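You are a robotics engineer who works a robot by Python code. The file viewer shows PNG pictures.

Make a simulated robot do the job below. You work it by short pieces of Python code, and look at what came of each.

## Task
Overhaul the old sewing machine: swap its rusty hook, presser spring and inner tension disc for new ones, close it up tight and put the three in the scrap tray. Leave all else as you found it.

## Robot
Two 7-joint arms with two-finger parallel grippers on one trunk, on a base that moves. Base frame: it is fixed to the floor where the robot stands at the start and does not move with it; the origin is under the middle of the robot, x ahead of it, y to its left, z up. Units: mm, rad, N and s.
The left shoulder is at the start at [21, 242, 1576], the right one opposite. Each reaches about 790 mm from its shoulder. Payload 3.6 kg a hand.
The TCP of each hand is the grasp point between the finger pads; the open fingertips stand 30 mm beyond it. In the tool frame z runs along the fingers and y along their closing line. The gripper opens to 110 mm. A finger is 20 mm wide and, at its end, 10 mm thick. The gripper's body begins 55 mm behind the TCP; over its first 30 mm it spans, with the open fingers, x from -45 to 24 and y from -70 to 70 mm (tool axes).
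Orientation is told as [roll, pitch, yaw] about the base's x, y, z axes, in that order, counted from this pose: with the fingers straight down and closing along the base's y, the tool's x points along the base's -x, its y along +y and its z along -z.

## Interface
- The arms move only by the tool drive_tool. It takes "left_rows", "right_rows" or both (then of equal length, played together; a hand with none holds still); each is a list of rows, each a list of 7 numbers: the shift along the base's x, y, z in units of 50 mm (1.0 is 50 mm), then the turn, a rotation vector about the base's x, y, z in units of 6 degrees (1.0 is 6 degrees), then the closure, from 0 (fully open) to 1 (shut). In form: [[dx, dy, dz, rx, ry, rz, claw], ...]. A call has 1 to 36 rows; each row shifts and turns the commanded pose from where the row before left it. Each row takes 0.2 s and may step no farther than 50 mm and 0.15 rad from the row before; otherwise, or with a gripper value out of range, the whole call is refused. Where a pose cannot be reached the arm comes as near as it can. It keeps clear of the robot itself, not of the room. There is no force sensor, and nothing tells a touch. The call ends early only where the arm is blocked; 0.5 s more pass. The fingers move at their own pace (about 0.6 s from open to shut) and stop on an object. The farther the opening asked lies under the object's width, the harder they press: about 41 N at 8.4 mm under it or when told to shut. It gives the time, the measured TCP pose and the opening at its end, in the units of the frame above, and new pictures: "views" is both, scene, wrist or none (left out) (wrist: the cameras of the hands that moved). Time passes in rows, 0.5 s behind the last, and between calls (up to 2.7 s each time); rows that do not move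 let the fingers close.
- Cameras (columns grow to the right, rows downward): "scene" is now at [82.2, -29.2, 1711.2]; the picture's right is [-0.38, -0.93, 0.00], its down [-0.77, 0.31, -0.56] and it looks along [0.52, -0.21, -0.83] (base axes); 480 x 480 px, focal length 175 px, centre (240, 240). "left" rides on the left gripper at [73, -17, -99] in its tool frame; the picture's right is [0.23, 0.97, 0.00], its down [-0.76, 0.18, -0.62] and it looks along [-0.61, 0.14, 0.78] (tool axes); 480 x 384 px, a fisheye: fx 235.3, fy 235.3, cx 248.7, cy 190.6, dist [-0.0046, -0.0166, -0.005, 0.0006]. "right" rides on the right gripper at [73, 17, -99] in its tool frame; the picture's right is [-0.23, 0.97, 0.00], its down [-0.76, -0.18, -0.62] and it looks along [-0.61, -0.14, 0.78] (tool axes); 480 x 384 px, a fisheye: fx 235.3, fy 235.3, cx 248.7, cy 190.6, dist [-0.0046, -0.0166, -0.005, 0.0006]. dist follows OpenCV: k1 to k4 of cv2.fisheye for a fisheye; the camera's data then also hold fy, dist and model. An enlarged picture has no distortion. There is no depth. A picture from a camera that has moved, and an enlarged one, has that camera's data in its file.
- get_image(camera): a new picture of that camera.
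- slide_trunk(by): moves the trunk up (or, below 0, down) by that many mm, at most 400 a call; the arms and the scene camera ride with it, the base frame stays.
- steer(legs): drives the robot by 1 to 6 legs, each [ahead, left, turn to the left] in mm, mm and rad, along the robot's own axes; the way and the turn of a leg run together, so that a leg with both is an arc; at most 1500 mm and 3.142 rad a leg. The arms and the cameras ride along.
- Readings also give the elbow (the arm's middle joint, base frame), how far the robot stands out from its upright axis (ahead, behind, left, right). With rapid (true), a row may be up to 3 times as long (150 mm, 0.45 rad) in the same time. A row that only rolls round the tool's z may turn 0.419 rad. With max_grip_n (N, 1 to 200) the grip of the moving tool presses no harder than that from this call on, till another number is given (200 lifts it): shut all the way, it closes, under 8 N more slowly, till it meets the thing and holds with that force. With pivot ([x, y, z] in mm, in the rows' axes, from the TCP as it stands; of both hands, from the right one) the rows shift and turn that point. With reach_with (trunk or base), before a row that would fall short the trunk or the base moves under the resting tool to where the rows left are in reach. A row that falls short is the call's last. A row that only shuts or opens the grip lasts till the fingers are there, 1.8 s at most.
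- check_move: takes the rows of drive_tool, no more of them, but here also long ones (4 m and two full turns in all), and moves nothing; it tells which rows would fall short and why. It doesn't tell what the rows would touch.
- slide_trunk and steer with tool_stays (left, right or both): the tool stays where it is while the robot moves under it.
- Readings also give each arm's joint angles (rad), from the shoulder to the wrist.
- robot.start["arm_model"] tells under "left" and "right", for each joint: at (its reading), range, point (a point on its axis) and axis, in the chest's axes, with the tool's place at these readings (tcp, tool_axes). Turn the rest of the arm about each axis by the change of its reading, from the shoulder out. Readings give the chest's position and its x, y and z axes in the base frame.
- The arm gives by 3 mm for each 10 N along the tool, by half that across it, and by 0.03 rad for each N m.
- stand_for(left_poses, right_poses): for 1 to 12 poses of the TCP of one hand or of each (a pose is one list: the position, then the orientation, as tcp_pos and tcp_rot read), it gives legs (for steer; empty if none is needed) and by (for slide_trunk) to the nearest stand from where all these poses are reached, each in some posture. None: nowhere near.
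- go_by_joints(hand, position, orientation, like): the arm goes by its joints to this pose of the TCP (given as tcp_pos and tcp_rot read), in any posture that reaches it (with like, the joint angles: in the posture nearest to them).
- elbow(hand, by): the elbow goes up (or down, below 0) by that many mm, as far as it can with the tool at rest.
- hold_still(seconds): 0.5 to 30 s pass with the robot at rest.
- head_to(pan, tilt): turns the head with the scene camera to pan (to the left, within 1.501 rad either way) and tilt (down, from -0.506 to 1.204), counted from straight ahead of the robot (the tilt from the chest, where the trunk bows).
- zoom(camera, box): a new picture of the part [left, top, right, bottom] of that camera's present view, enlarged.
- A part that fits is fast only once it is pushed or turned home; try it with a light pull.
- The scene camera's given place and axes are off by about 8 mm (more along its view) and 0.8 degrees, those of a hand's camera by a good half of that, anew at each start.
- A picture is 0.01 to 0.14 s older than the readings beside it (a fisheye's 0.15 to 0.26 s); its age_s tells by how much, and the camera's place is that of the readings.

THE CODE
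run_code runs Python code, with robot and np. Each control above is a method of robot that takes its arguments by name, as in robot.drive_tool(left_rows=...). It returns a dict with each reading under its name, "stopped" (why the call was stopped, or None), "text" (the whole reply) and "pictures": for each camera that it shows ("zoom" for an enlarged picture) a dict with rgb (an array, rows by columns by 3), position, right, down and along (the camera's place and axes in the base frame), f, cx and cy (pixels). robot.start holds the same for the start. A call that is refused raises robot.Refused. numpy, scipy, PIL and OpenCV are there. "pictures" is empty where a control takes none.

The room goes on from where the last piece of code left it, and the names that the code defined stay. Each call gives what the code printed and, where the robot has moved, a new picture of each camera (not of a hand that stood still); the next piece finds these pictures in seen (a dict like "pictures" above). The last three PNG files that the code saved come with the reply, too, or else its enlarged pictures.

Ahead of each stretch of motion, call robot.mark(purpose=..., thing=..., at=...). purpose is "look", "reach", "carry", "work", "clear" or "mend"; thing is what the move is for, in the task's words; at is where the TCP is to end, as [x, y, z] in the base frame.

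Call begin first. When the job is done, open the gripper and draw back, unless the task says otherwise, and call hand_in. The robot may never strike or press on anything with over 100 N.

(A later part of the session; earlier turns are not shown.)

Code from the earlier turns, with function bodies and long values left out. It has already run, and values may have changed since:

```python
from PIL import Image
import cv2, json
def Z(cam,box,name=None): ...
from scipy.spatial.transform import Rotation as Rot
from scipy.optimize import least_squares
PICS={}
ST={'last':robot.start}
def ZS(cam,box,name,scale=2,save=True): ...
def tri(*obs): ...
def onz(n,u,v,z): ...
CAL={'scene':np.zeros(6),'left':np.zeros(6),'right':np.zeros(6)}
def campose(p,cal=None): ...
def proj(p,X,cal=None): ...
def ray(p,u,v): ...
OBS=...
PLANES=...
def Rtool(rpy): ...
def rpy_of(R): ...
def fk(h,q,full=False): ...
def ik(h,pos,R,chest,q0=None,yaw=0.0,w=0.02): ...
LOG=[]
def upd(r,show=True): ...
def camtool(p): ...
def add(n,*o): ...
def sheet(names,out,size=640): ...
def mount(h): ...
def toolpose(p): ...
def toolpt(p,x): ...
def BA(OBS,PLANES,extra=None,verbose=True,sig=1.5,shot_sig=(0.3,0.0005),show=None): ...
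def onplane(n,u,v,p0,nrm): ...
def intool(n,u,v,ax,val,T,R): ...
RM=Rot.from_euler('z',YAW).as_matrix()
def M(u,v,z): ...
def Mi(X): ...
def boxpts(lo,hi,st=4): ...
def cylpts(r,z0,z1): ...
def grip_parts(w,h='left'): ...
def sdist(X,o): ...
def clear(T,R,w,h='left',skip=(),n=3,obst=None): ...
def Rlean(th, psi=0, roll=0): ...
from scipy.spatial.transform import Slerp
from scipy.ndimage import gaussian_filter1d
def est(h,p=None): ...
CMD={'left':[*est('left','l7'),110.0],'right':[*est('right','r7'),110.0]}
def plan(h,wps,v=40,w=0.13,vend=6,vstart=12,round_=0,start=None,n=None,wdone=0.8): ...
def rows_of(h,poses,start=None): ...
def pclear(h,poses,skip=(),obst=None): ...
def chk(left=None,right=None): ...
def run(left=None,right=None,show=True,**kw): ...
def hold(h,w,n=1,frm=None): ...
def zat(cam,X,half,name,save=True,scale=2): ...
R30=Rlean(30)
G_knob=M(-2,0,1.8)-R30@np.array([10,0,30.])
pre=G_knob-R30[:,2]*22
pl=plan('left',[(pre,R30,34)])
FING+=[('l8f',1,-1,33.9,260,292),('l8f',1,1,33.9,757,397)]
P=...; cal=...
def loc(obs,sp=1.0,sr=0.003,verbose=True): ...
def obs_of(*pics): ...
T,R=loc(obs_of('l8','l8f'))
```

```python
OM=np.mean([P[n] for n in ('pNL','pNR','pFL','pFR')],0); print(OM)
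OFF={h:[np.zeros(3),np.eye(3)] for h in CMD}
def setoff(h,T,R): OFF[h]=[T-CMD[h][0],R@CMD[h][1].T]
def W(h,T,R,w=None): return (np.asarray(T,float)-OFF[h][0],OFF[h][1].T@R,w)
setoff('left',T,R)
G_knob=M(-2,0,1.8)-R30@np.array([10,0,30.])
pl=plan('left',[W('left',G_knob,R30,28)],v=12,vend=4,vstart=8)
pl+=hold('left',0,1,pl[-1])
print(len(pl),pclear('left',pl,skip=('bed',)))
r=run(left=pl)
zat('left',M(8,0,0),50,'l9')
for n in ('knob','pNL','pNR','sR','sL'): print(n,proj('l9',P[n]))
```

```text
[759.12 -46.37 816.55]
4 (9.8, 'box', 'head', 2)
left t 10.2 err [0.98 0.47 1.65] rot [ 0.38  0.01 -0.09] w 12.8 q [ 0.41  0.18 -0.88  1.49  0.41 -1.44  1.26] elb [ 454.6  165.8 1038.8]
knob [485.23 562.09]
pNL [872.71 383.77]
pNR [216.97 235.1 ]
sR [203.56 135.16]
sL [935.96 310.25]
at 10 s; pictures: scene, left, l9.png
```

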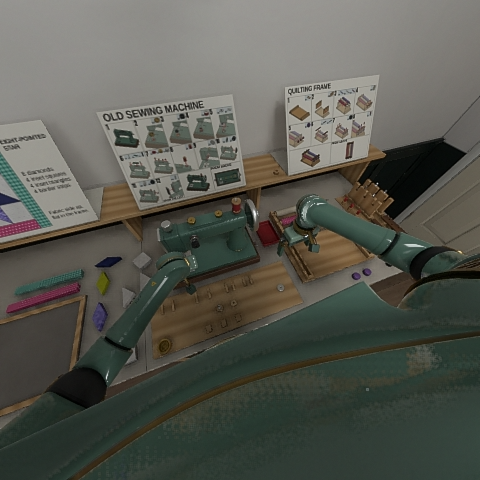

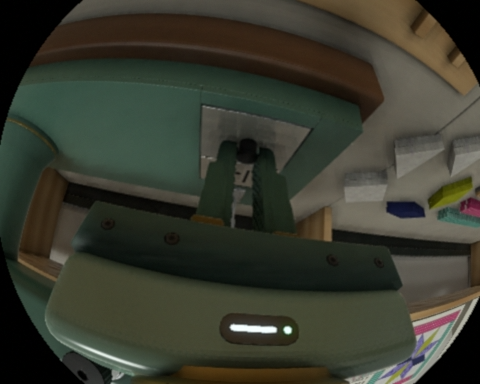

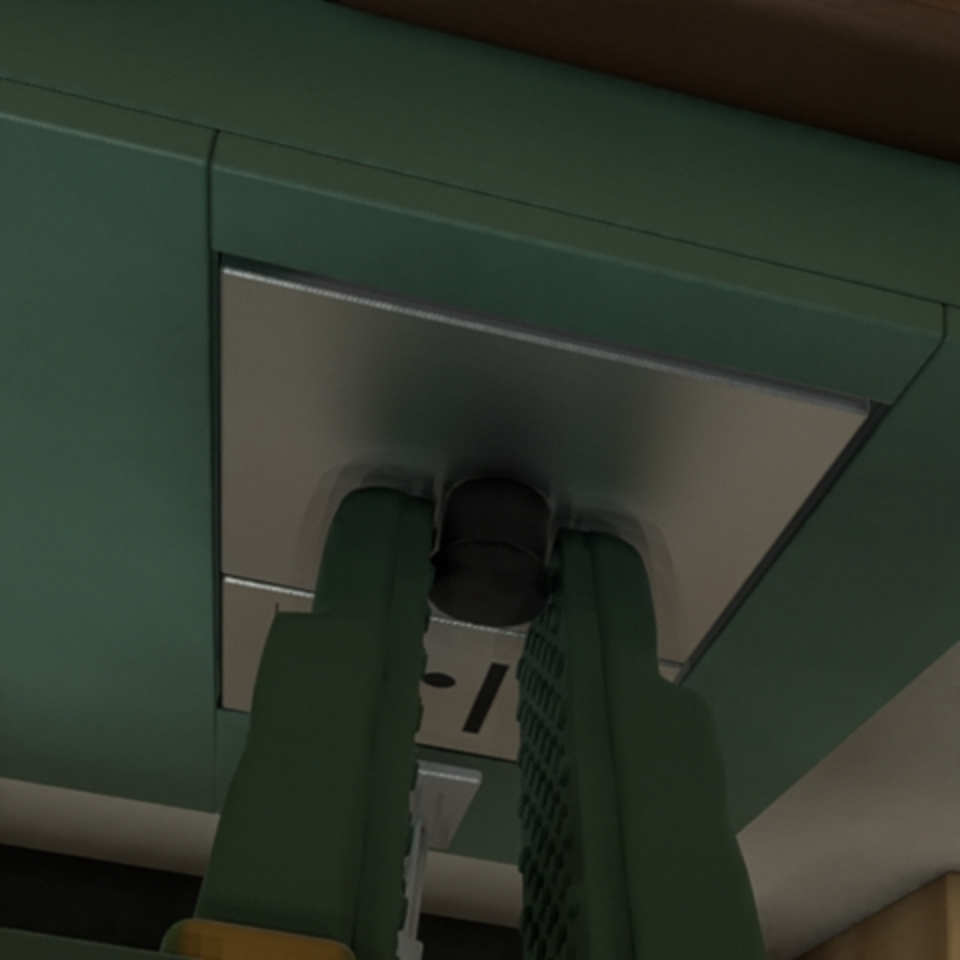

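```python
o=[('l9','knob',490,583),('l9','pNL',869,409),('l9','pNR',221,263),('l9','sR',212,164),('l9','sL',944,338),('l9','nhole',438,680),('l9','slotLn',501,664),('l9','slotLf',471,732),('l9','pFR',222,574),('l9','nFR',221,708)]
T,R=loc(o,sp=2,sr=0.005)
print('cam-derived',toolpose('l9')[0]-CMD['left'][0],'read',est('left')[0]-CMD['left'][0])
print('corner',Mi(T+R@[10,0,30]),'knob in tool',R.T@(P['knob']-T))
def fkbase(h,r=None):
    r=r or ST['last']; Rc=np.array(r['chest axes']).T; T,R=fk(h,r[h+'_joint angles']); return np.array(r['chest position'])+Rc@T,Rc@R
print('fk',fkbase('left')[0]-CMD['left'][0]); print(r['text'])
```

```text
loc left vs cmd [ 0.08 -0.51 -1.41] [ 0.24 -0.32 -0.06] res [0.7 8.7 2.5 2.2 2.9 0.5 1.3 1.4 1.  0.9] sd [0.26 0.12 0.22]
cam-derived [1.2  0.36 0.44] read [0.98 0.47 1.65]
corner [-0.24 -0.29  0.91] knob in tool [ 4.96  0.26 22.43]
fk [ 0.73 -0.56  2.28]
clock: 10.2
left_tcp_pos: [753.0, -45.3, 851.4]
left_tcp_rot: [0.002, -0.532, -0.052]
left_width: 12.8
left_joint angles: [0.408, 0.185, -0.878, 1.485, 0.41, -1.435, 1.257]
left_elbow: [454.6, 165.8, 1038.8]
right_tcp_pos: [646.0, -454.4, 905.2]
right_tcp_rot: [0.0, 0.003, 0.002]
right_width: 109.8
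right_joint angles: [0.197, 0.859, -0.468, 1.874, 1.438, -1.904, 1.145]
right_elbow: [388.1, -585.5, 1116.5]
left joints allow a turn about the tool's z of: [5.411, -1.222]
trunk travel left (down, up): [-439.0, 324.0]
robot x, y, heading: [290.3, -115.0, 0.007]
stands out: [488.0, 328.0, 351.0, 548.0]
chest position: [308.8, -115.4, 1325.2]
chest axes: [[0.9986, 0.0046, -0.052], [-0.0046, 1.0, 0.0001], [0.052, 0.0001, 0.9986]]
head pan, tilt: [-0.387, 0.979]
at 10 s; pictures: none, as the robot has not moved
```

```python
g=robot.get_image(camera='right'); print({a:b for a,b in g['pictures']['right'].items() if a in('position','right','down','along','age_s')}); print(PICS['r7']['position'],PICS['r7']['along'].tolist(),g['pictures']['right']['along'].tolist())
for L in LOG: print(L['clock'],L['right_tcp_pos'],L['right_tcp_rot'],L['right_elbow'],L['chest position'],L['left_elbow'])
zat('left',M(8,0,0),50,'l9b',save=False)
a=PICS['l9']['rgb'].astype(float).mean(2); b=PICS['l9b']['rgb'].astype(float).mean(2)
print(cv2.phaseCorrelate(a,b),PICS['l9']['position'],PICS['l9b']['position'],PICS['l9']['box'],PICS['l9b']['box'],PICS['l9']['age_s'])
```

```text
{'position': array([ 573.1, -438.8, 1004.6]), 'right': array([0.22, 0.97, 0.  ]), 'down': array([ 0.76, -0.17,  0.62]), 'along': array([ 0.61, -0.14, -0.78]), 'age_s': 0.223}
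[ 572.3 -439.8 1006.4] [0.6074, -0.1401, -0.782] [0.6067, -0.1388, -0.7827]
3.5 [648.8, -455.6, 1154.2] [0.0, 0.003, 0.002] [365.4, -476.4, 1290.3] [291.4, -115.7, 1575.9] [450.8, 86.2, 1296.7]
7.1 [646.2, -456.2, 906.3] [0.0, 0.001, 0.002] [388.1, -585.5, 1116.5] [308.9, -115.3, 1325.2] [450.5, 77.3, 1040.8]
8.9 [646.3, -454.5, 905.2] [0.0, 0.003, 0.002] [388.1, -585.5, 1116.5] [309.2, -115.5, 1325.1] [445.6, 166.7, 1037.8]
10.2 [646.0, -454.4, 905.2] [0.0, 0.003, 0.002] [388.1, -585.5, 1116.5] [308.8, -115.4, 1325.2] [454.6, 165.8, 1038.8]
((-0.01202891466454048, 0.0006606937045603445), 0.9435226266441061) [639.4 -56.8 898.5] [639.4 -56.8 898.5] [np.float64(171.97900437188326), np.float64(72.23447018830116), np.float64(319.89462114110995), np.float64(220.1500869575279)] [np.float64(171.97900437188326), np.float64(72.23447018830116), np.float64(319.89462114110995), np.float64(220.1500869575279)] 0.233
at 10 s; pictures: 074_zoom.png
```

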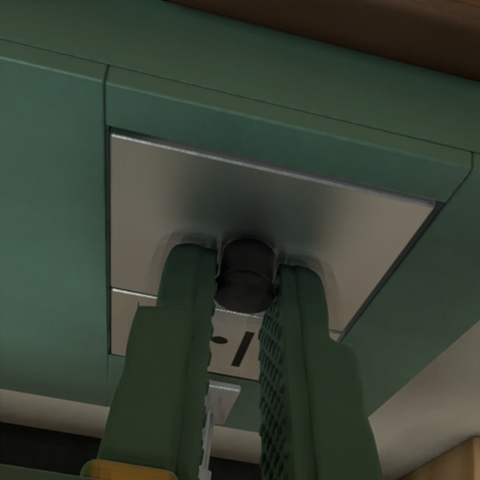

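```python
o=[('l9','sR',212,164),('l9','sL',944,338),('l9','nhole',438,680),('l9','slotLn',501,664),('l9','slotLf',471,732),('l9','pFR',222,574),('l9','nFR',221,708)]
for pn,n,u,v in o: add(n,(pn,u,v))
cal,P=BA(OBS,PLANES,shot_sig=(1.0,0.0015),verbose=1,show=['knob','pNL','pNR','nhole','sR','sL']); CAL.update(cal)
OM=np.mean([P[n] for n in ('pNL','pNR','pFL','pFR')],0); print(OM)
loc(obs_of('l8','l8f'),sp=2,sr=0.0015)
T,R=loc(o,sp=2,sr=0.0015); print('corner',Mi(T+R@[10,0,30]))
REC={'plate_in':(CMD['left'][0].copy(),CMD['left'][1].copy(),T,R)}
T0,R0,_=CMD['left']; U=RM[:,0]; V=RM[:,1]; Zv=np.array([0,0,1.])
park=T0-175*U+15*V-40*Zv
pl=plan('left',[(T0+9*Zv,None,0)],v=6,vend=6,vstart=4)
pl+=plan('left',[(T0+20*Zv-12*U,None,0),(T0+24*Zv-120*U+10*V,None,0),(park+10*Zv,None,0),(park,None,0)],start=pl[-1],round_=8,v=35,vstart=10)
print(len(pl),pclear('left',pl,skip=('bed',)),chk(left=pl))
```

```text
cost 79.03451240202611 n 495 finger [ 9.7   0.7  29.95] 4.22238187222456
scene [ 0.08 -0.42  0.22] [-2.42  2.71 -0.37] sd [0.13 0.12 0.09] [1.75 1.7  1.46]
left [ 0.55 -0.05  0.15] [ 2.39  1.83 -6.93] sd [0.11 0.09 0.06] [0.29 0.37 0.62]
right [ 0.19 -0.11 -0.37] [ 0.45  0.35 -0.5 ] sd [0.12 0.1  0.07] [0.32 0.39 0.58]
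knob [759.51 -46.19 827.25] [0.82 0.51 0.99] m2:0.4 l2:0.5 l3:1.5 l4:0.1 s4:1.8 r5:2.3 l7:4.7 s7:1.3 l8:1.1 l8f:2.3
pNL [732.09 -13.82 817.24] [0.76 0.54 0.98] m2:0.2 l2:0.9 l3:1.3 l4:0.6 s4:0.5 r5:0.4 l7:1.2 l8:3.0
pNR [729.33 -75.69 817.31] [0.74 0.5  0.97] m2:2.5 l2:1.6 l3:1.8 l4:0.7 s4:1.5 r5:0.6 l7:2.2 s7:2.6 l8:2.5
nhole [806.8  -48.47 817.35] [0.93 0.54 0.98] l8:0.3 l8f:1.4 l7:0.9 l3:1.4 m2:1.7 s8:0.6 l9:0.4
sR [718.49 -76.27 817.31] [0.73 0.49 0.98] l8:3.1 l7:1.9 l4:1.3 l3:0.7 s4:3.1 l9:1.3
sL [721.53 -12.42 817.28] [0.74 0.54 0.98] l8:3.4 l7:0.9 l4:1.0 l3:1.8 s4:1.9 l9:2.3
[759.3  -46.18 817.29]
loc left vs cmd [-12.84   0.69  18.29] [ 0.63  1.01 -0.05] res [0.6 1.1 1.4 1.5 0.8 1.6 0.4 1.1 1.6 1.5 0.8 2.2 0.5 0.5 0.8 1.  0.4 1.6] sd [0.19 0.09 0.2 ]
loc left vs cmd [ 0.57 -0.45 -0.63] [ 0.31 -0.06 -0.01] res [0.6 1.7 0.4 0.9 1.3 1.  0.1] sd [0.21 0.08 0.18]
corner [-0.06 -0.36  0.92]
11 (10.0, 'box', 'head', 0) every row is in reach
at 10 s; pictures: scene
```

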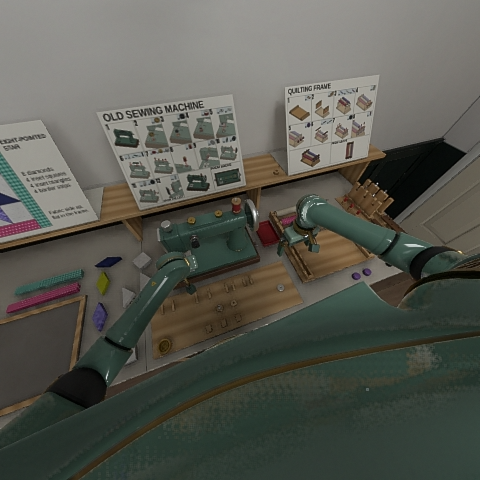

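```python
robot.mark(purpose='carry',thing='slide plate',at=(park-12*Zv).tolist())
r=run(left=pl)
zat('left',toolpt(dict(robot.get_image(camera='left')['pictures']['left'],cam='left'),[5,0,25]),50,'l10')
zat('scene',M(0,0,0),45,'s10')
```

```text
left t 13.0 err [ 0.52  2.79 -1.05] rot [ 0.19  0.08 -0.09] w 12.7 q [ 0.01  0.4  -1.01  1.84  0.12 -1.42  1.49] elb [ 330.   223.6 1027.7]
at 13 s; pictures: scene, left, l10.png, s10.png
```

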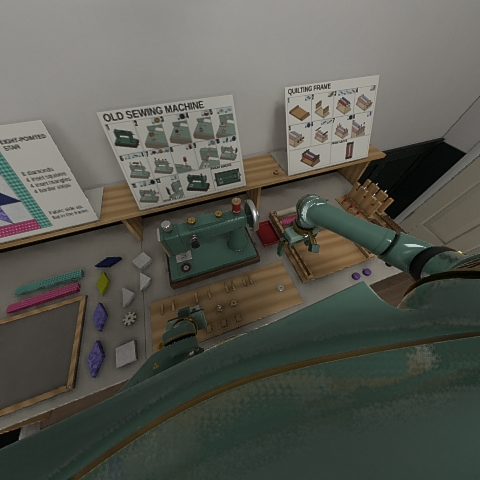

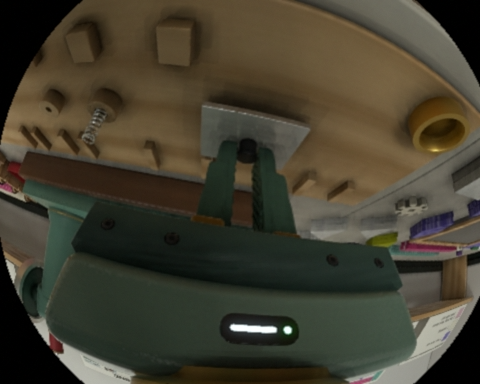

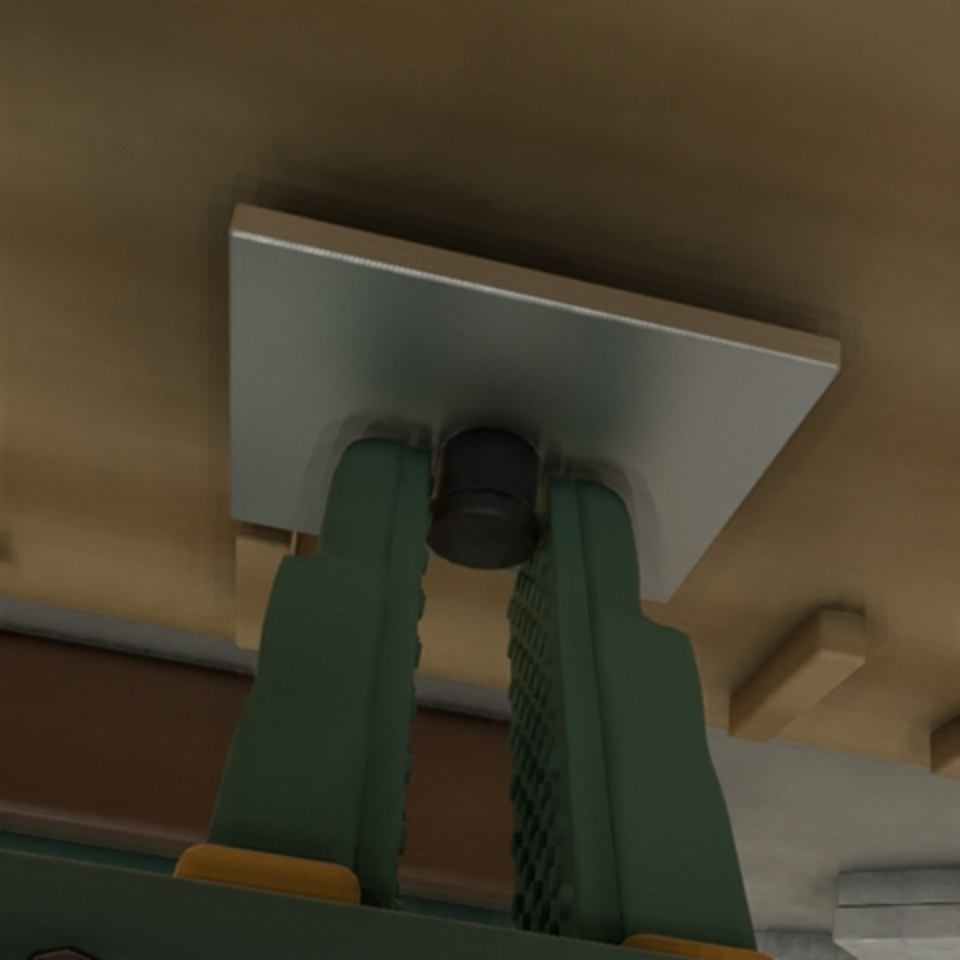

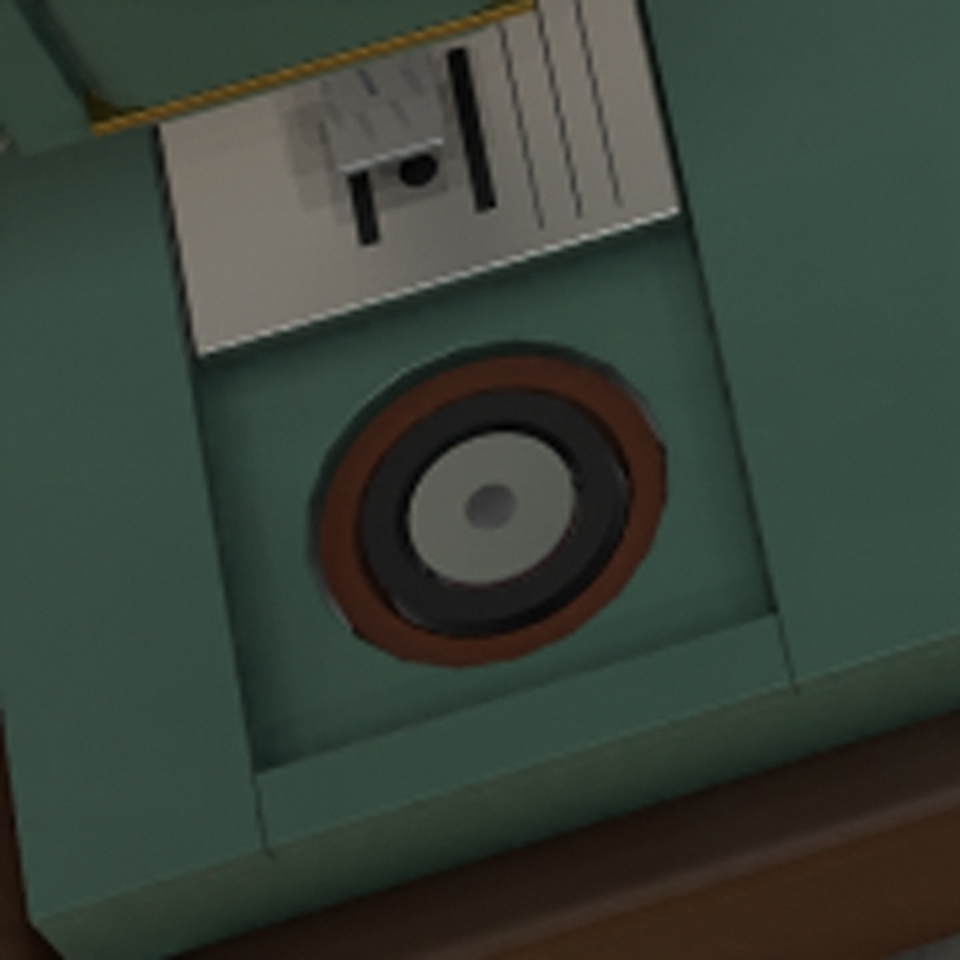

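```python
zat('left',P['hook']-[0,0,6],36,'l10h'); zat('left',P['sprtop']-[0,0,14],30,'l10s'); zat('left',(P['blk1']+P['blk2'])/2,60,'l10b')
a=onz('l10',232,233,777.3); o,d=ray('l10',238,204); t=((a-o)[:2]@d[:2])/(d[:2]@d[:2]); print('thick',a[2]-(o+t*d)[2],Mi(a))
```

```text
thick 3.5229915473479423 [-204.45  -13.84  -39.99]
at 13 s; pictures: l10h.png, l10s.png, l10b.png
```

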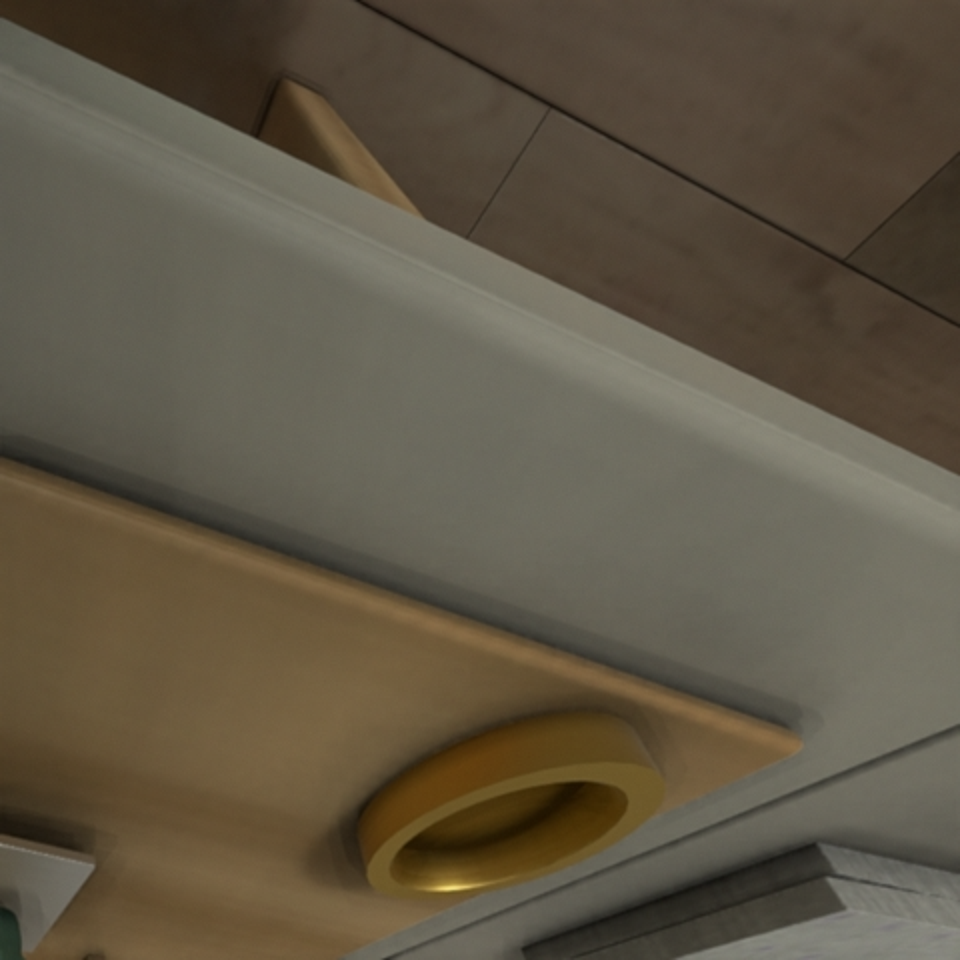

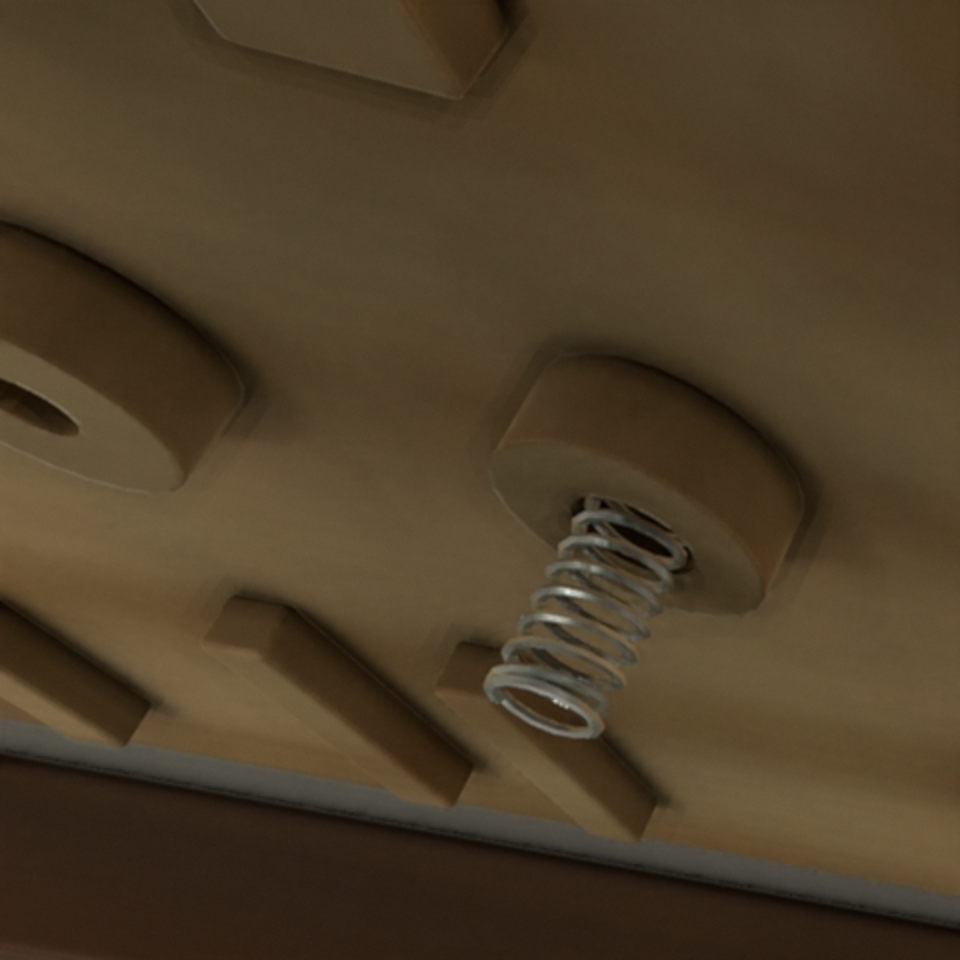

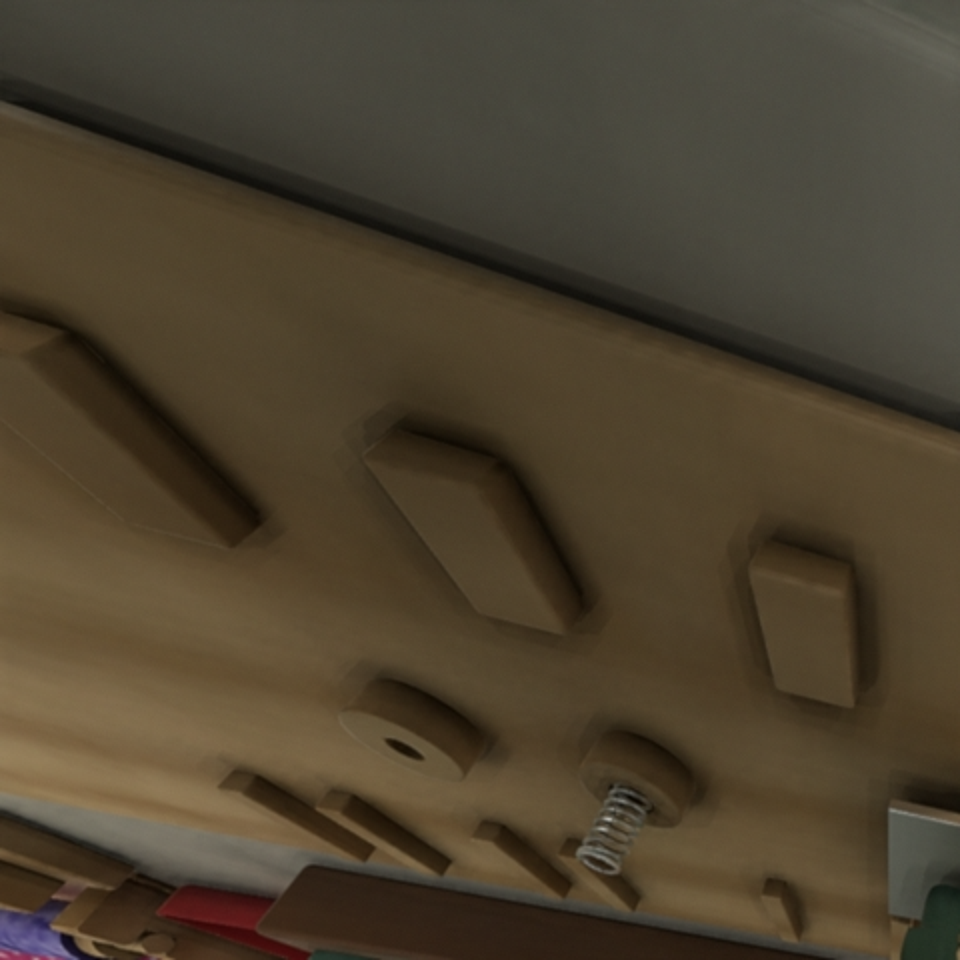

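```python
add('sprtop',('l10s',546,708),('l10b',597,859)); add('hold',('l10b',402,747)); add('bNL',('l10h',803,747))
add('nhole',('s10',417,169)); add('slotRn',('s10',486,210)); add('slotLn',('s10',369,244)); add('slotRf',('s10',457,49)); add('sR',('s10',795,684)); add('sL',('s10',266,846))
add('spring_hole',('l10s',632,537),('t2',434,416))
cal,P=BA(OBS,PLANES,shot_sig=(1.0,0.0015),verbose=1,show=['knob','pNL','pNR','nhole','sR','sL','sprtop','hold','bNL','hook','spring_hole','slotRn','slotLn']); CAL.update(cal)
OM=np.mean([P[n] for n in ('pNL','pNR','pFL','pFR')],0); print(OM)
T,R=loc(obs_of('l10s','l10b','l10h'),sp=2,sr=0.0015); print('corner',Mi(T+R@[10,0,30]),'board',Mi(P['bNL']))
def circ(c,r,nrm=(0,0,1),n=90):
    nrm=np.array(nrm,float); a=np.cross(nrm,[0.3,0.8,0.1]); a/=np.linalg.norm(a); b=np.cross(nrm,a)
    t=np.linspace(0,2*np.pi,n,endpoint=False)[:,None]; return np.array(c)+r*(np.cos(t)*a+np.sin(t)*b)
def overlay(pn,curves,out=None,gain=1.0,gamma=1.0,fix=None):
    p=PICS[pn]; s=p['scale']; im=np.array(Image.fromarray(p['rgb']).resize((480*s,480*s),Image.BICUBIC)).astype(float)
    im=np.clip(255*(im*gain/255)**gamma,0,255).astype(np.uint8).copy()
    cols=[(0,255,0),(255,255,0),(0,255,255),(255,0,255),(255,128,0),(255,255,255)]
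    for i,c in enumerate(curves):
        c=np.atleast_2d(c)
        if fix is not None: c=fix(c)
        for q in proj(pn,c): cv2.circle(im,(int(round((q[0]-.5)*8)),int(round((q[1]-.5)*8))),8,cols[i%6],-1,cv2.LINE_AA,3)
    Image.fromarray(im).save((out or pn+'_o')+'.png')
overlay('s10',[circ(M(0,0,-4),22.6),circ(M(0,0,-7),22),circ(M(0,0,-4.5),16.5),circ(M(0,0,-4.5),10.5)],gain=1.5,gamma=0.7)
```

```text
cost 88.67947725044172 n 531 finger [ 9.71  0.74 29.93] 4.016490967311938
scene [ 0.07 -0.4   0.23] [-2.92  2.38 -0.17] sd [0.12 0.12 0.09] [1.67 1.64 1.4 ]
left [ 0.56 -0.03  0.15] [ 2.34  1.9  -7.06] sd [0.1  0.09 0.06] [0.28 0.36 0.61]
right [ 0.19 -0.08 -0.35] [ 0.35  0.39 -0.63] sd [0.12 0.1  0.07] [0.31 0.39 0.57]
bNL [499.45 130.73 762.59] [0.72 0.71 1.05] t1:0.5 l2:0.8 r2:2.0 s5:1.3 r4:0.7 l10h:0.6
hook [522.    88.9  777.15] [0.8  0.67 1.41] t1:0.7 l2:0.3 r2:2.5 s5:1.7
hold [ 567.23 -177.18  775.71] [0.67 0.51 0.96] t2:0.2 l1:0.8 l5:0.4 r5:0.6 r4:0.9 r7:1.8 l10b:1.9
sprtop [ 569.84 -122.03  796.97] [0.68 0.49 0.96] t2:1.5 l2:1.4 l1:0.9 l5:1.0 s5:2.0 l10s:2.6 l10b:3.0
knob [759.22 -46.17 827.93] [0.78 0.48 0.91] m2:0.5 l2:0.5 l3:1.5 l4:0.1 s4:1.8 r5:2.4 l7:4.6 s7:1.3 l8:1.2 l8f:2.4
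pNL [731.81 -13.83 817.95] [0.72 0.5  0.88] m2:0.2 l2:0.9 l3:1.3 l4:0.7 s4:0.5 r5:0.4 l7:1.1 l8:3.1
pNR [729.06 -75.63 818.02] [0.7  0.46 0.88] m2:2.4 l2:1.6 l3:1.8 l4:0.7 s4:1.5 r5:0.6 l7:2.2 s7:2.6 l8:2.5
nhole [806.52 -48.41 818.04] [0.85 0.51 0.89] l8:0.4 l8f:0.9 l7:1.3 l3:1.6 m2:1.5 s8:0.6 l9:0.5 s10:1.3
sR [718.23 -76.29 817.99] [0.69 0.46 0.89] l8:3.7 l7:1.5 l4:0.9 l3:0.5 s4:3.5 l9:1.5 s10:2.7
sL [721.37 -12.38 817.97] [0.7  0.5  0.89] l8:4.0 l7:1.1 l4:0.6 l3:2.1 s4:1.7 l9:1.7 s10:1.9
slotRn [797.34 -55.46 818.08] [0.84 0.5  0.89] l8:1.1 l8f:1.9 l7:1.7 l3:1.3 s10:1.1
slotLn [798.11 -40.44 818.09] [0.85 0.51 0.89] l8:0.9 l8f:0.8 l7:0.6 l3:1.0 l9:0.7 s10:1.2
spring_hole [ 568.62 -121.24  776.62] [0.89 0.65 1.12] l10s:0.6 t2:1.2
[759.   -46.15 818.  ]
loc left vs cmd [-0.78  1.33 -3.01] [0.16 0.07 0.01] res [0.4 2.2 1.8 3.3 0.1] sd [0.15 0.21 0.15]
corner [-176.25   16.26  -42.19] board [-268.02  163.76  -55.41]
at 13 s; pictures: s10_o.png
```

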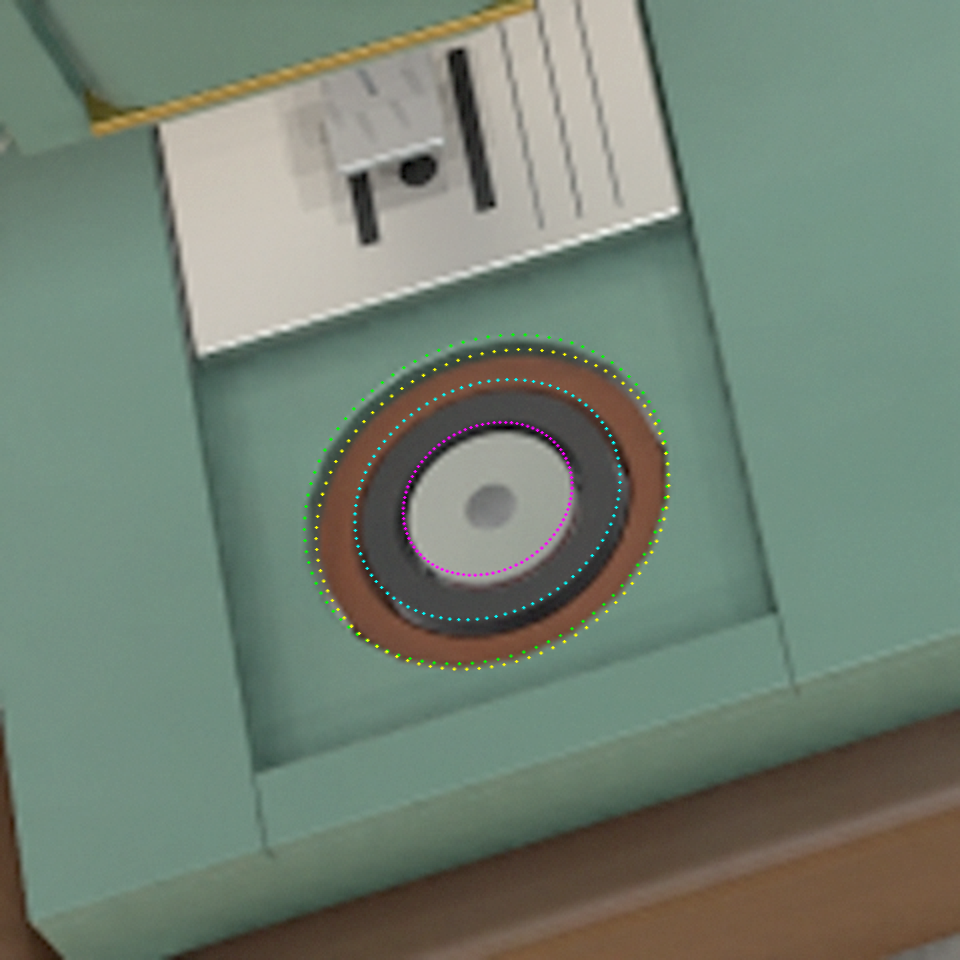

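```python
T0,R0,_=CMD['left']
pl=plan('left',[(T0-9.2*Zv,None,0)],v=6,vend=3,vstart=6)
r=run(left=pl)
zat('left',toolpt(dict(robot.get_image(camera='left')['pictures']['left'],cam='left'),[5,0,25]),50,'l11'); zat('left',P['sprtop']-[0,0,14],30,'l11s',save=False); zat('left',P['hook']-[0,0,6],36,'l11h',save=False);zat('left',(P['blk1']+P['blk2'])/2,60,'l11b')
for n in ('sprtop','hold'): print(proj('l11b',P[n]))
```

```text
left t 13.7 err [ 0.92  0.59 -0.15] rot [ 0.18 -0.04  0.03] w 12.8 q [ 0.01  0.39 -1.02  1.81  0.09 -1.39  1.5 ] elb [ 333.5  221.5 1030.1]
[588.71 880.09]
[387.76 764.97]
at 14 s; pictures: scene, left, l11.png, l11b.png
```

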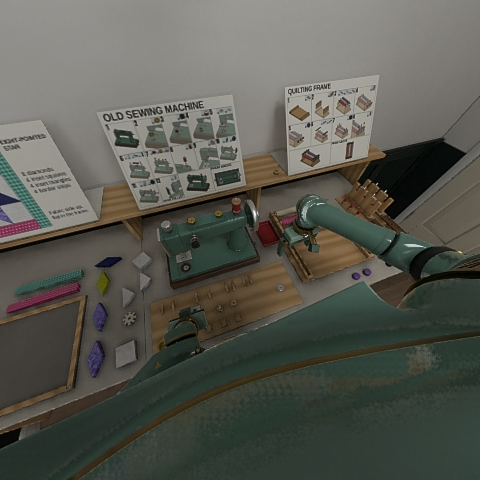

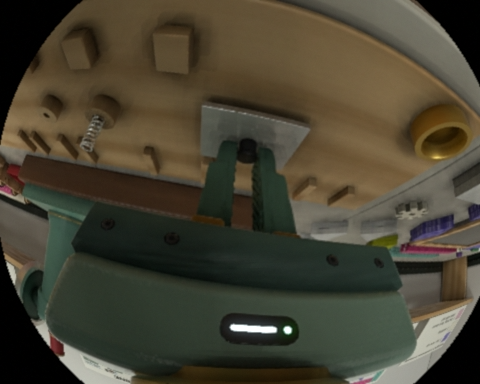

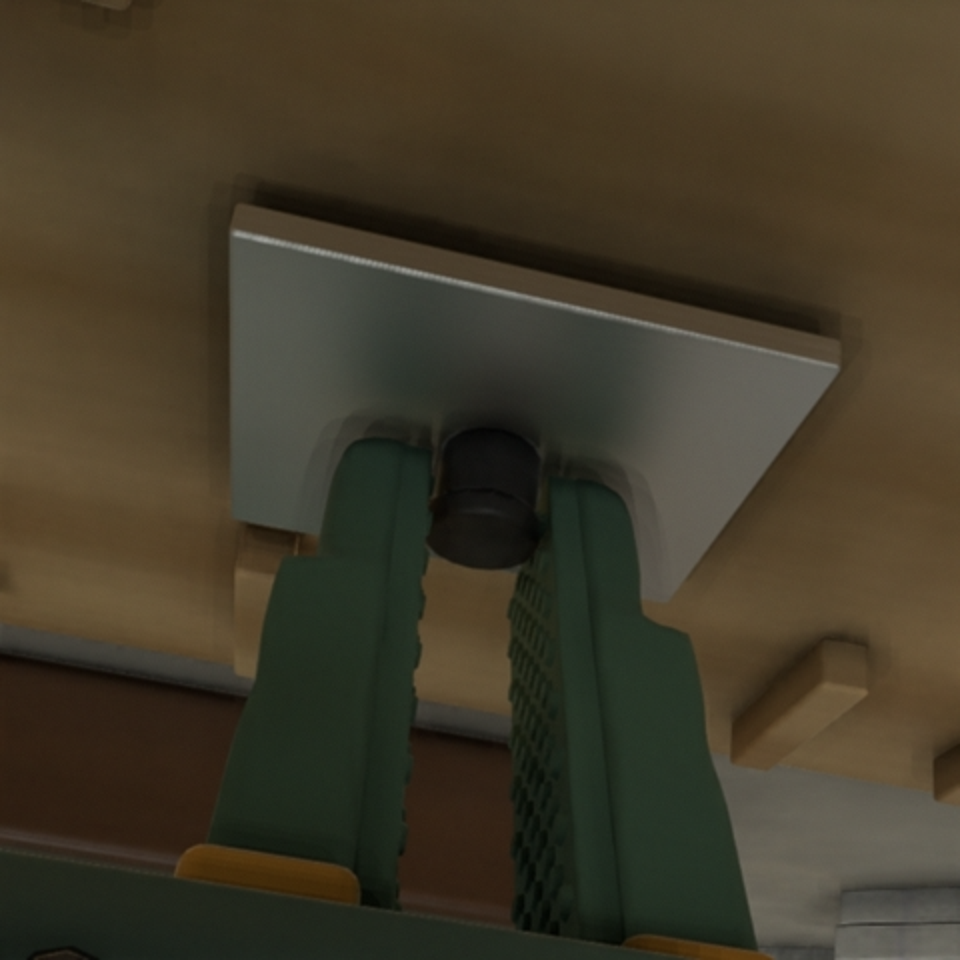

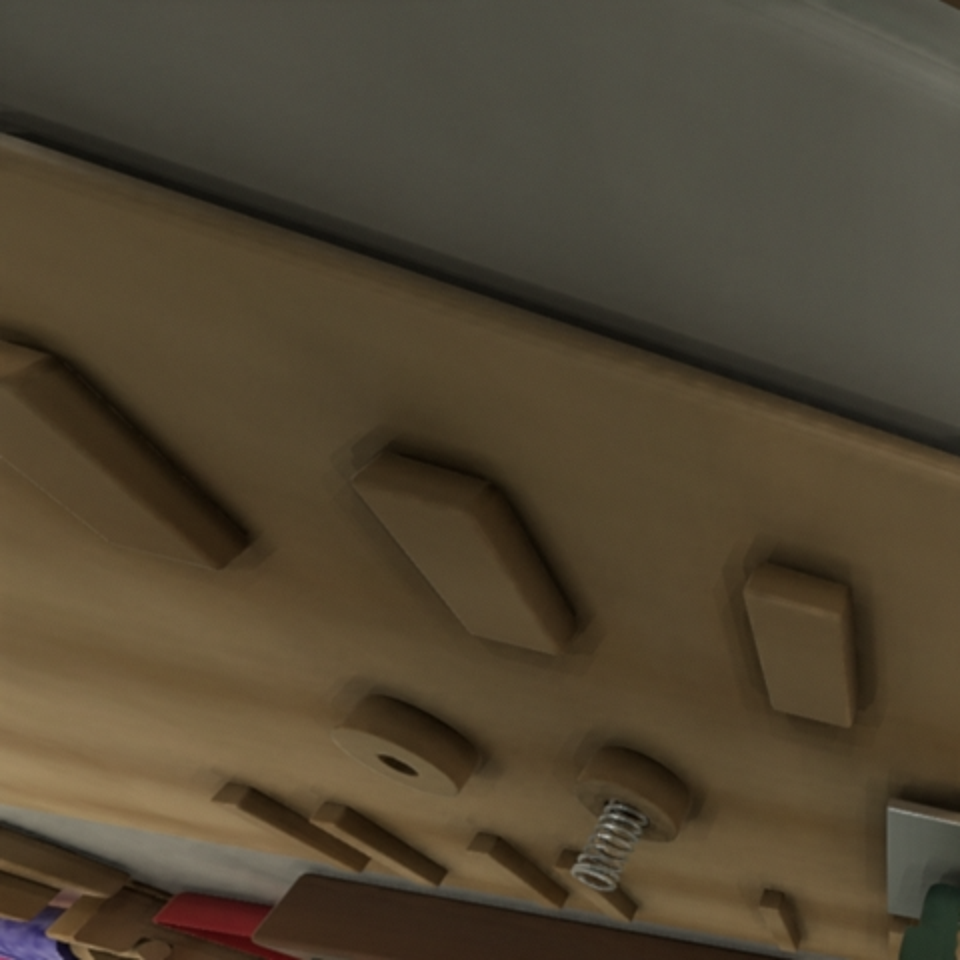

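```python
def gray(p,s=2):
    if isinstance(p,str): p=PICS[p]
    g=p['rgb'].astype(np.float32).mean(2); return np.log(g+8)
def track(ref,new,name,nrm=(0,0,1),half=20,search=22,X=None,uv=None):
    """find in picture new the landmark marked in picture ref (plane-warped patch); returns u,v,score in 960-px units"""
    pr,pn=PICS[ref],PICS[new]; X=P[name] if X is None else X; nrm=np.array(nrm,float)
    if uv is None: uv=[o[1:3] for o in OBS[name] if o[0]==ref][0]
    c=proj(pn,X)/pn['scale']; sh=(np.array(uv)-proj(pr,X))/pr['scale']
    g=np.arange(-half,half+1.); uu,vv=np.meshgrid(c[0]+g,c[1]+g)
    o,R=campose(pn); d=np.stack([(uu-pn['cx'])/pn['f'],(vv-pn['cy'])/pn['f'],np.ones_like(uu)],-1)@R.T
    Xp=o+d*(((X-o)@nrm)/(d@nrm))[...,None]; q=proj(pr,Xp)/pr['scale']+sh-0.5
    tpl=cv2.remap(gray(pr),q[...,0].astype(np.float32),q[...,1].astype(np.float32),cv2.INTER_CUBIC,borderMode=cv2.BORDER_REPLICATE)
    g=np.arange(-half-search,half+search+1.); uu,vv=np.meshgrid(c[0]+g-0.5,c[1]+g-0.5)
    win=cv2.remap(gray(pn),uu.astype(np.float32),vv.astype(np.float32),cv2.INTER_CUBIC,borderMode=cv2.BORDER_REPLICATE)
    hp=lambda a:cv2.GaussianBlur(a,(0,0),0.8)-cv2.GaussianBlur(a,(0,0),5)
    m=cv2.matchTemplate(hp(win),hp(tpl),cv2.TM_CCOEFF_NORMED); j,i=np.unravel_index(m.argmax(),m.shape)
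    if not(0<i<2*search and 0<j<2*search): return None
    dx=0.5*(m[j,i-1]-m[j,i+1])/(m[j,i-1]-2*m[j,i]+m[j,i+1]); dy=0.5*(m[j-1,i]-m[j+1,i])/(m[j-1,i]-2*m[j,i]+m[j+1,i])
    return (c[0]+i-search+dx)*pn['scale'],(c[1]+j-search+dy)*pn['scale'],float(m[j,i])
o=[]
for a,b,n in [('l10s','l11s','sprtop'),('l10b','l11b','sprtop'),('l10b','l11b','hold'),('l10h','l11h','bNL'),('l10s','l11s','spring_hole')]:
    t=track(a,b,n); print(n,t); 
    if t and t[2]>0.6: o.append((b,n,t[0],t[1]))
T,R=loc(o,sp=2,sr=0.0015); print('corner',Mi(T+R@[10,0,30]),'board',Mi(P['bNL']))
```

```text
sprtop (np.float64(566.3165849733319), np.float64(676.351998057114), 0.8572696447372437)
sprtop (np.float64(593.2148739905048), np.float64(874.2335094774971), 0.7232106924057007)
hold (np.float64(395.05863388856073), np.float64(763.3303878512348), 0.9700348377227783)
bNL (np.float64(818.6005870471627), np.float64(746.3674963233175), 0.9443487524986267)
spring_hole (np.float64(651.694270295174), np.float64(507.95333698892284), 0.879514217376709)
loc left vs cmd [-1.45  0.46  1.19] [0.22 0.   0.03] res [1.2 4.9 2.1 0.6 1.1] sd [0.15 0.21 0.15]
corner [-176.85   15.39  -47.18] board [-268.02  163.76  -55.41]
at 14 s; pictures: none, as the robot has not moved
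```

```python
zat('left',P['sprtop']-[0,0,14],30,'l12s',save=False); zat('left',P['hook']-[0,0,6],36,'l12h',save=False);zat('left',(P['blk1']+P['blk2'])/2,60,'l12b',save=False)
zat('left',toolpt('l12b',[5,0,25]),50,'l12')
o=[]
for a,b,n in [('l10s','l12s','sprtop'),('l10b','l12b','sprtop'),('l10b','l12b','hold'),('l10h','l12h','bNL'),('l10s','l12s','spring_hole')]:
    t=track(a,b,n); print(n,t); 
    if t and t[2]>0.6: o.append((b,n,t[0],t[1]))
T,R=loc(o,sp=2,sr=0.0015); print('corner',Mi(T+R@[10,0,30]),'board',Mi(P['bNL']))
print(PICS['l11b']['position'],PICS['l12b']['position'],PICS['l10']['position'],PICS['l10b']['position'],PICS['l12']['age_s'])
```

```text
sprtop (np.float64(566.3029192376104), np.float64(676.3546537867654), 0.8578270077705383)
sprtop (np.float64(593.2130713672328), np.float64(874.2394212002764), 0.7254033088684082)
hold (np.float64(395.04370048125406), np.float64(763.3338862862553), 0.9694857001304626)
bNL (np.float64(818.5763073037297), np.float64(746.3798240837755), 0.9435238242149353)
spring_hole (np.float64(651.6815610780279), np.float64(507.963491996166), 0.8805608153343201)
loc left vs cmd [-1.45  0.46  1.19] [0.22 0.   0.03] res [1.2 4.9 2.1 0.6 1.1] sd [0.15 0.21 0.15]
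corner [-176.85   15.39  -47.18] board [-268.02  163.76  -55.41]
[463.9 -32.7 848.8] [463.9 -32.7 848.8] [463.5 -31.4 856.8] [463.5 -31.4 856.8] 0.228
at 14 s; pictures: l12.png
```

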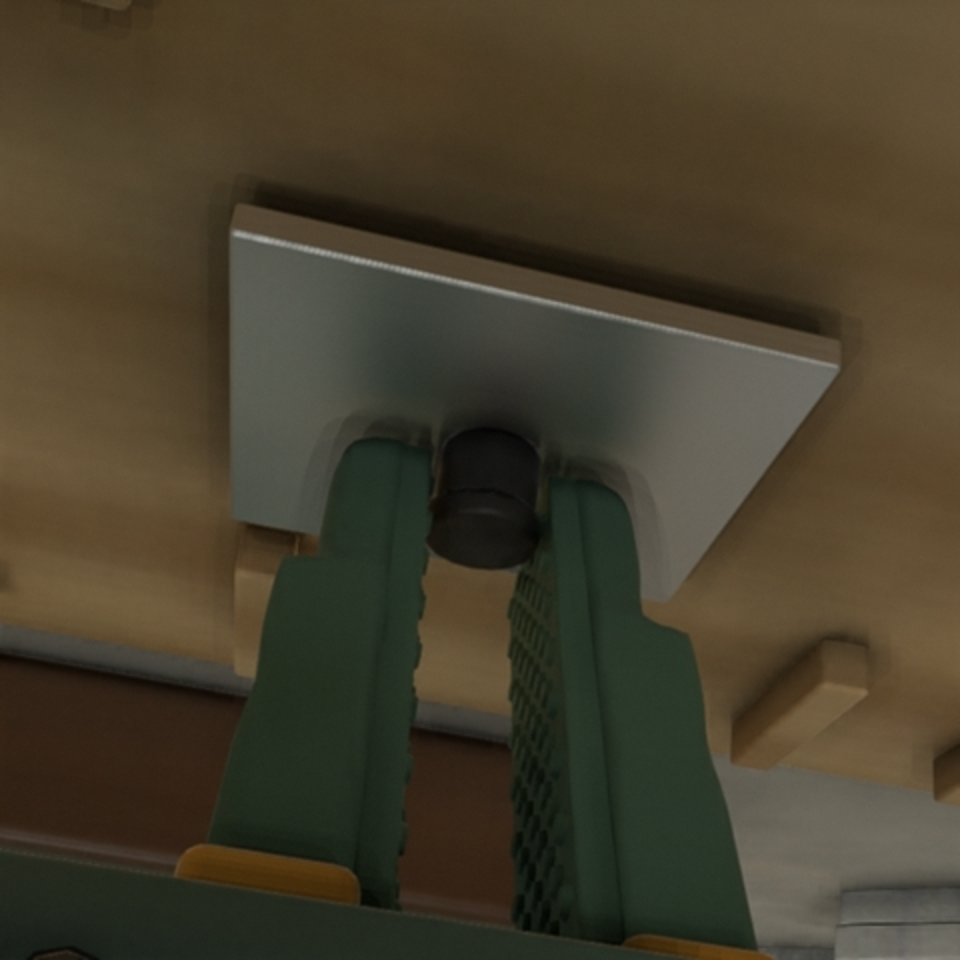

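```python
print(len(pl))
r=upd(robot.hold_still(seconds=0.5))
zat('left',P['sprtop']-[0,0,14],30,'l13s',save=False); zat('left',P['hook']-[0,0,6],36,'l13h',save=False);zat('left',(P['blk1']+P['blk2'])/2,60,'l13b',save=False)
zat('left',toolpt('l13b',[5,0,25]),50,'l13')
o=[]
for a,b,n in [('l10s','l13s','sprtop'),('l10b','l13b','sprtop'),('l10b','l13b','hold'),('l10h','l13h','bNL'),('l10s','l13s','spring_hole')]:
    t=track(a,b,n); print(n,t); 
    if t and t[2]>0.6: o.append((b,n,t[0],t[1]))
T,R=loc(o,sp=2,sr=0.0015); print('corner',Mi(T+R@[10,0,30]),'board',Mi(P['bNL']))
print(est('left')[0]-CMD['left'][0],toolpose('l13')[0]-CMD['left'][0])
```

```text
2
t 14.2 stopped None
left [578.9 -21.5 800.4] [-0.001, -0.532, -0.05] w 12.7 q [ 0.01  0.39 -1.02  1.81  0.1  -1.39  1.5 ] elb [ 333.5  221.5 1030.1]
right [ 646.2 -454.5  905.1] [0.0, 0.003, 0.002] w 109.8 q [ 0.2   0.86 -0.47  1.87  1.44 -1.9   1.14] elb [ 388.1 -585.5 1116.5]
sprtop (np.float64(557.3723263798968), np.float64(700.3373478707233), 0.8318235874176025)
sprtop (np.float64(591.74409953944), np.float64(882.2714240017938), 0.5268181562423706)
hold (np.float64(389.67557609954736), np.float64(771.3192191567018), 0.9644177556037903)
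bNL (np.float64(832.7163826366653), np.float64(755.8847517729412), 0.9511258006095886)
spring_hole (np.float64(647.0911823005109), np.float64(529.352179192944), 0.7766359448432922)
loc left vs cmd [-1.16 -0.12 -1.69] [ 0.22  0.03 -0.  ] res [1.4 2.6 0.6 2.5] sd [0.15 0.22 0.15]
corner [-176.54   14.82  -50.06] board [-268.02  163.76  -55.41]
[ 0.92  0.59 -0.15] [-0.23  0.72 -0.03]
at 14 s; pictures: scene, l13.png
```

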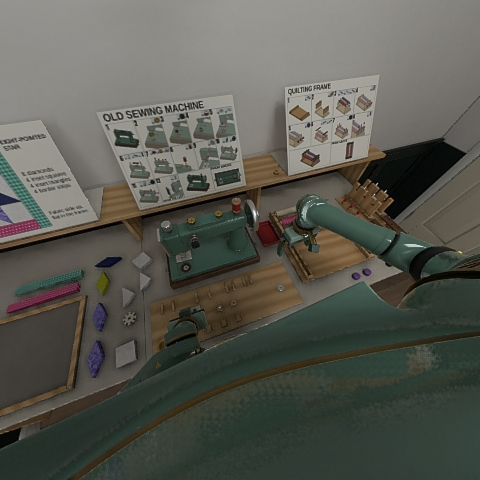

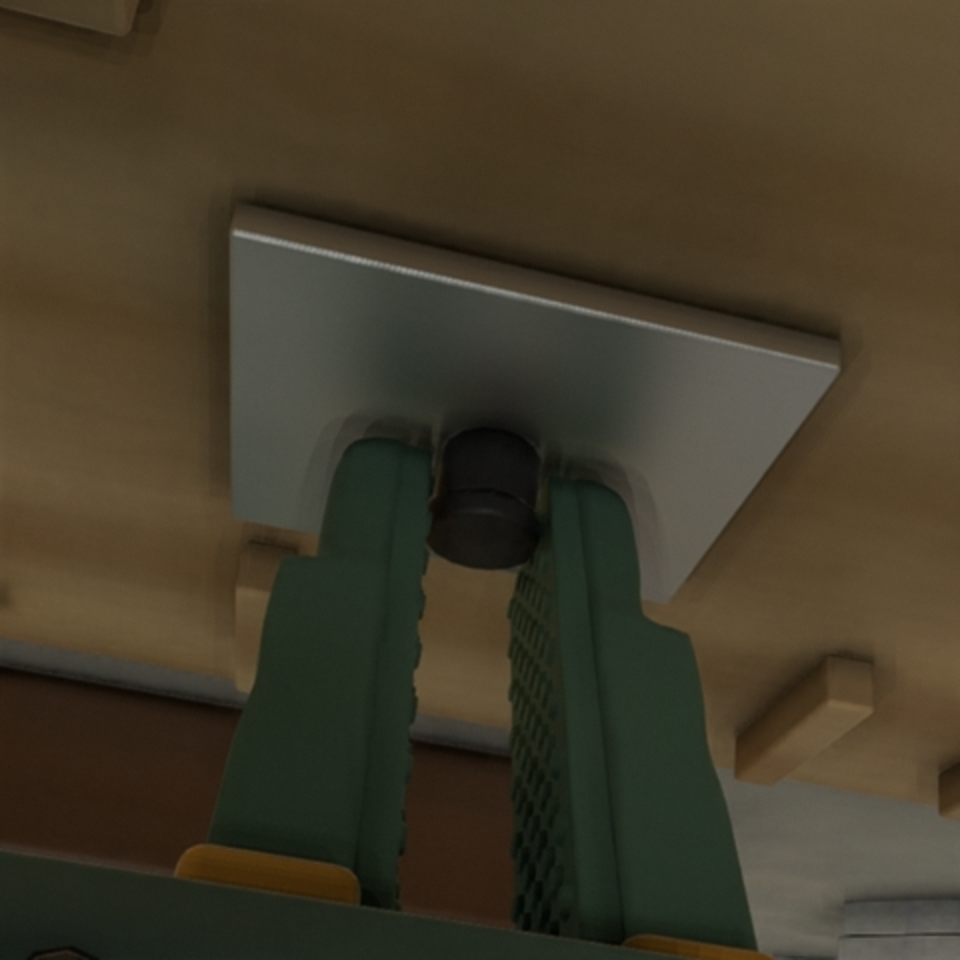

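```python
REC['plate_park']=(CMD['left'][0].copy(),CMD['left'][1].copy(),T,R)
OFF['left']=[np.array([0,0,-1.0]),Rot.from_rotvec(np.radians([0.25,0,0])).as_matrix()]
T0,R0,_=CMD['left']
robot.mark(purpose='clear',thing='slide plate',at=(T0+30*Zv).tolist())
pl=hold('left',28,1)+plan('left',[(T0+22*Zv,None,32)],v=15,vend=20,vstart=8,start=(T0,R0,28))
run(left=pl,show=False)
pre=M(-8,0,14)-R30@np.array([10,0,30.])
robot.mark(purpose='reach',thing='bobbin case',at=pre.tolist())
pl=plan('left',[(T0+75*Zv+40*U,None,40),(pre+8*Zv-40*U,None,44),W('left',pre,R30,46)],round_=12,vstart=20)
pl+=hold('left',46,2,pl[-1])
print(len(pl),pclear('left',pl))
r=run(left=pl)
zat('left',M(0,0,-3),36,'l14'); zat('left',M(8,0,0),52,'l14w')
overlay('l14',[],gain=1.6,gamma=0.65)
```

```text
10 (14.9, 'tips', 'bed', 7)
left t 18.1 err [ 0.03 -2.86  1.02] rot [ 0.1  -0.02  0.13] w 45.5 q [ 0.39  0.2  -0.87  1.56  0.44 -1.5   1.27] elb [ 446.5  166.8 1037.8]
at 18 s; pictures: scene, left, l14.png, l14w.png, l14_o.png
```

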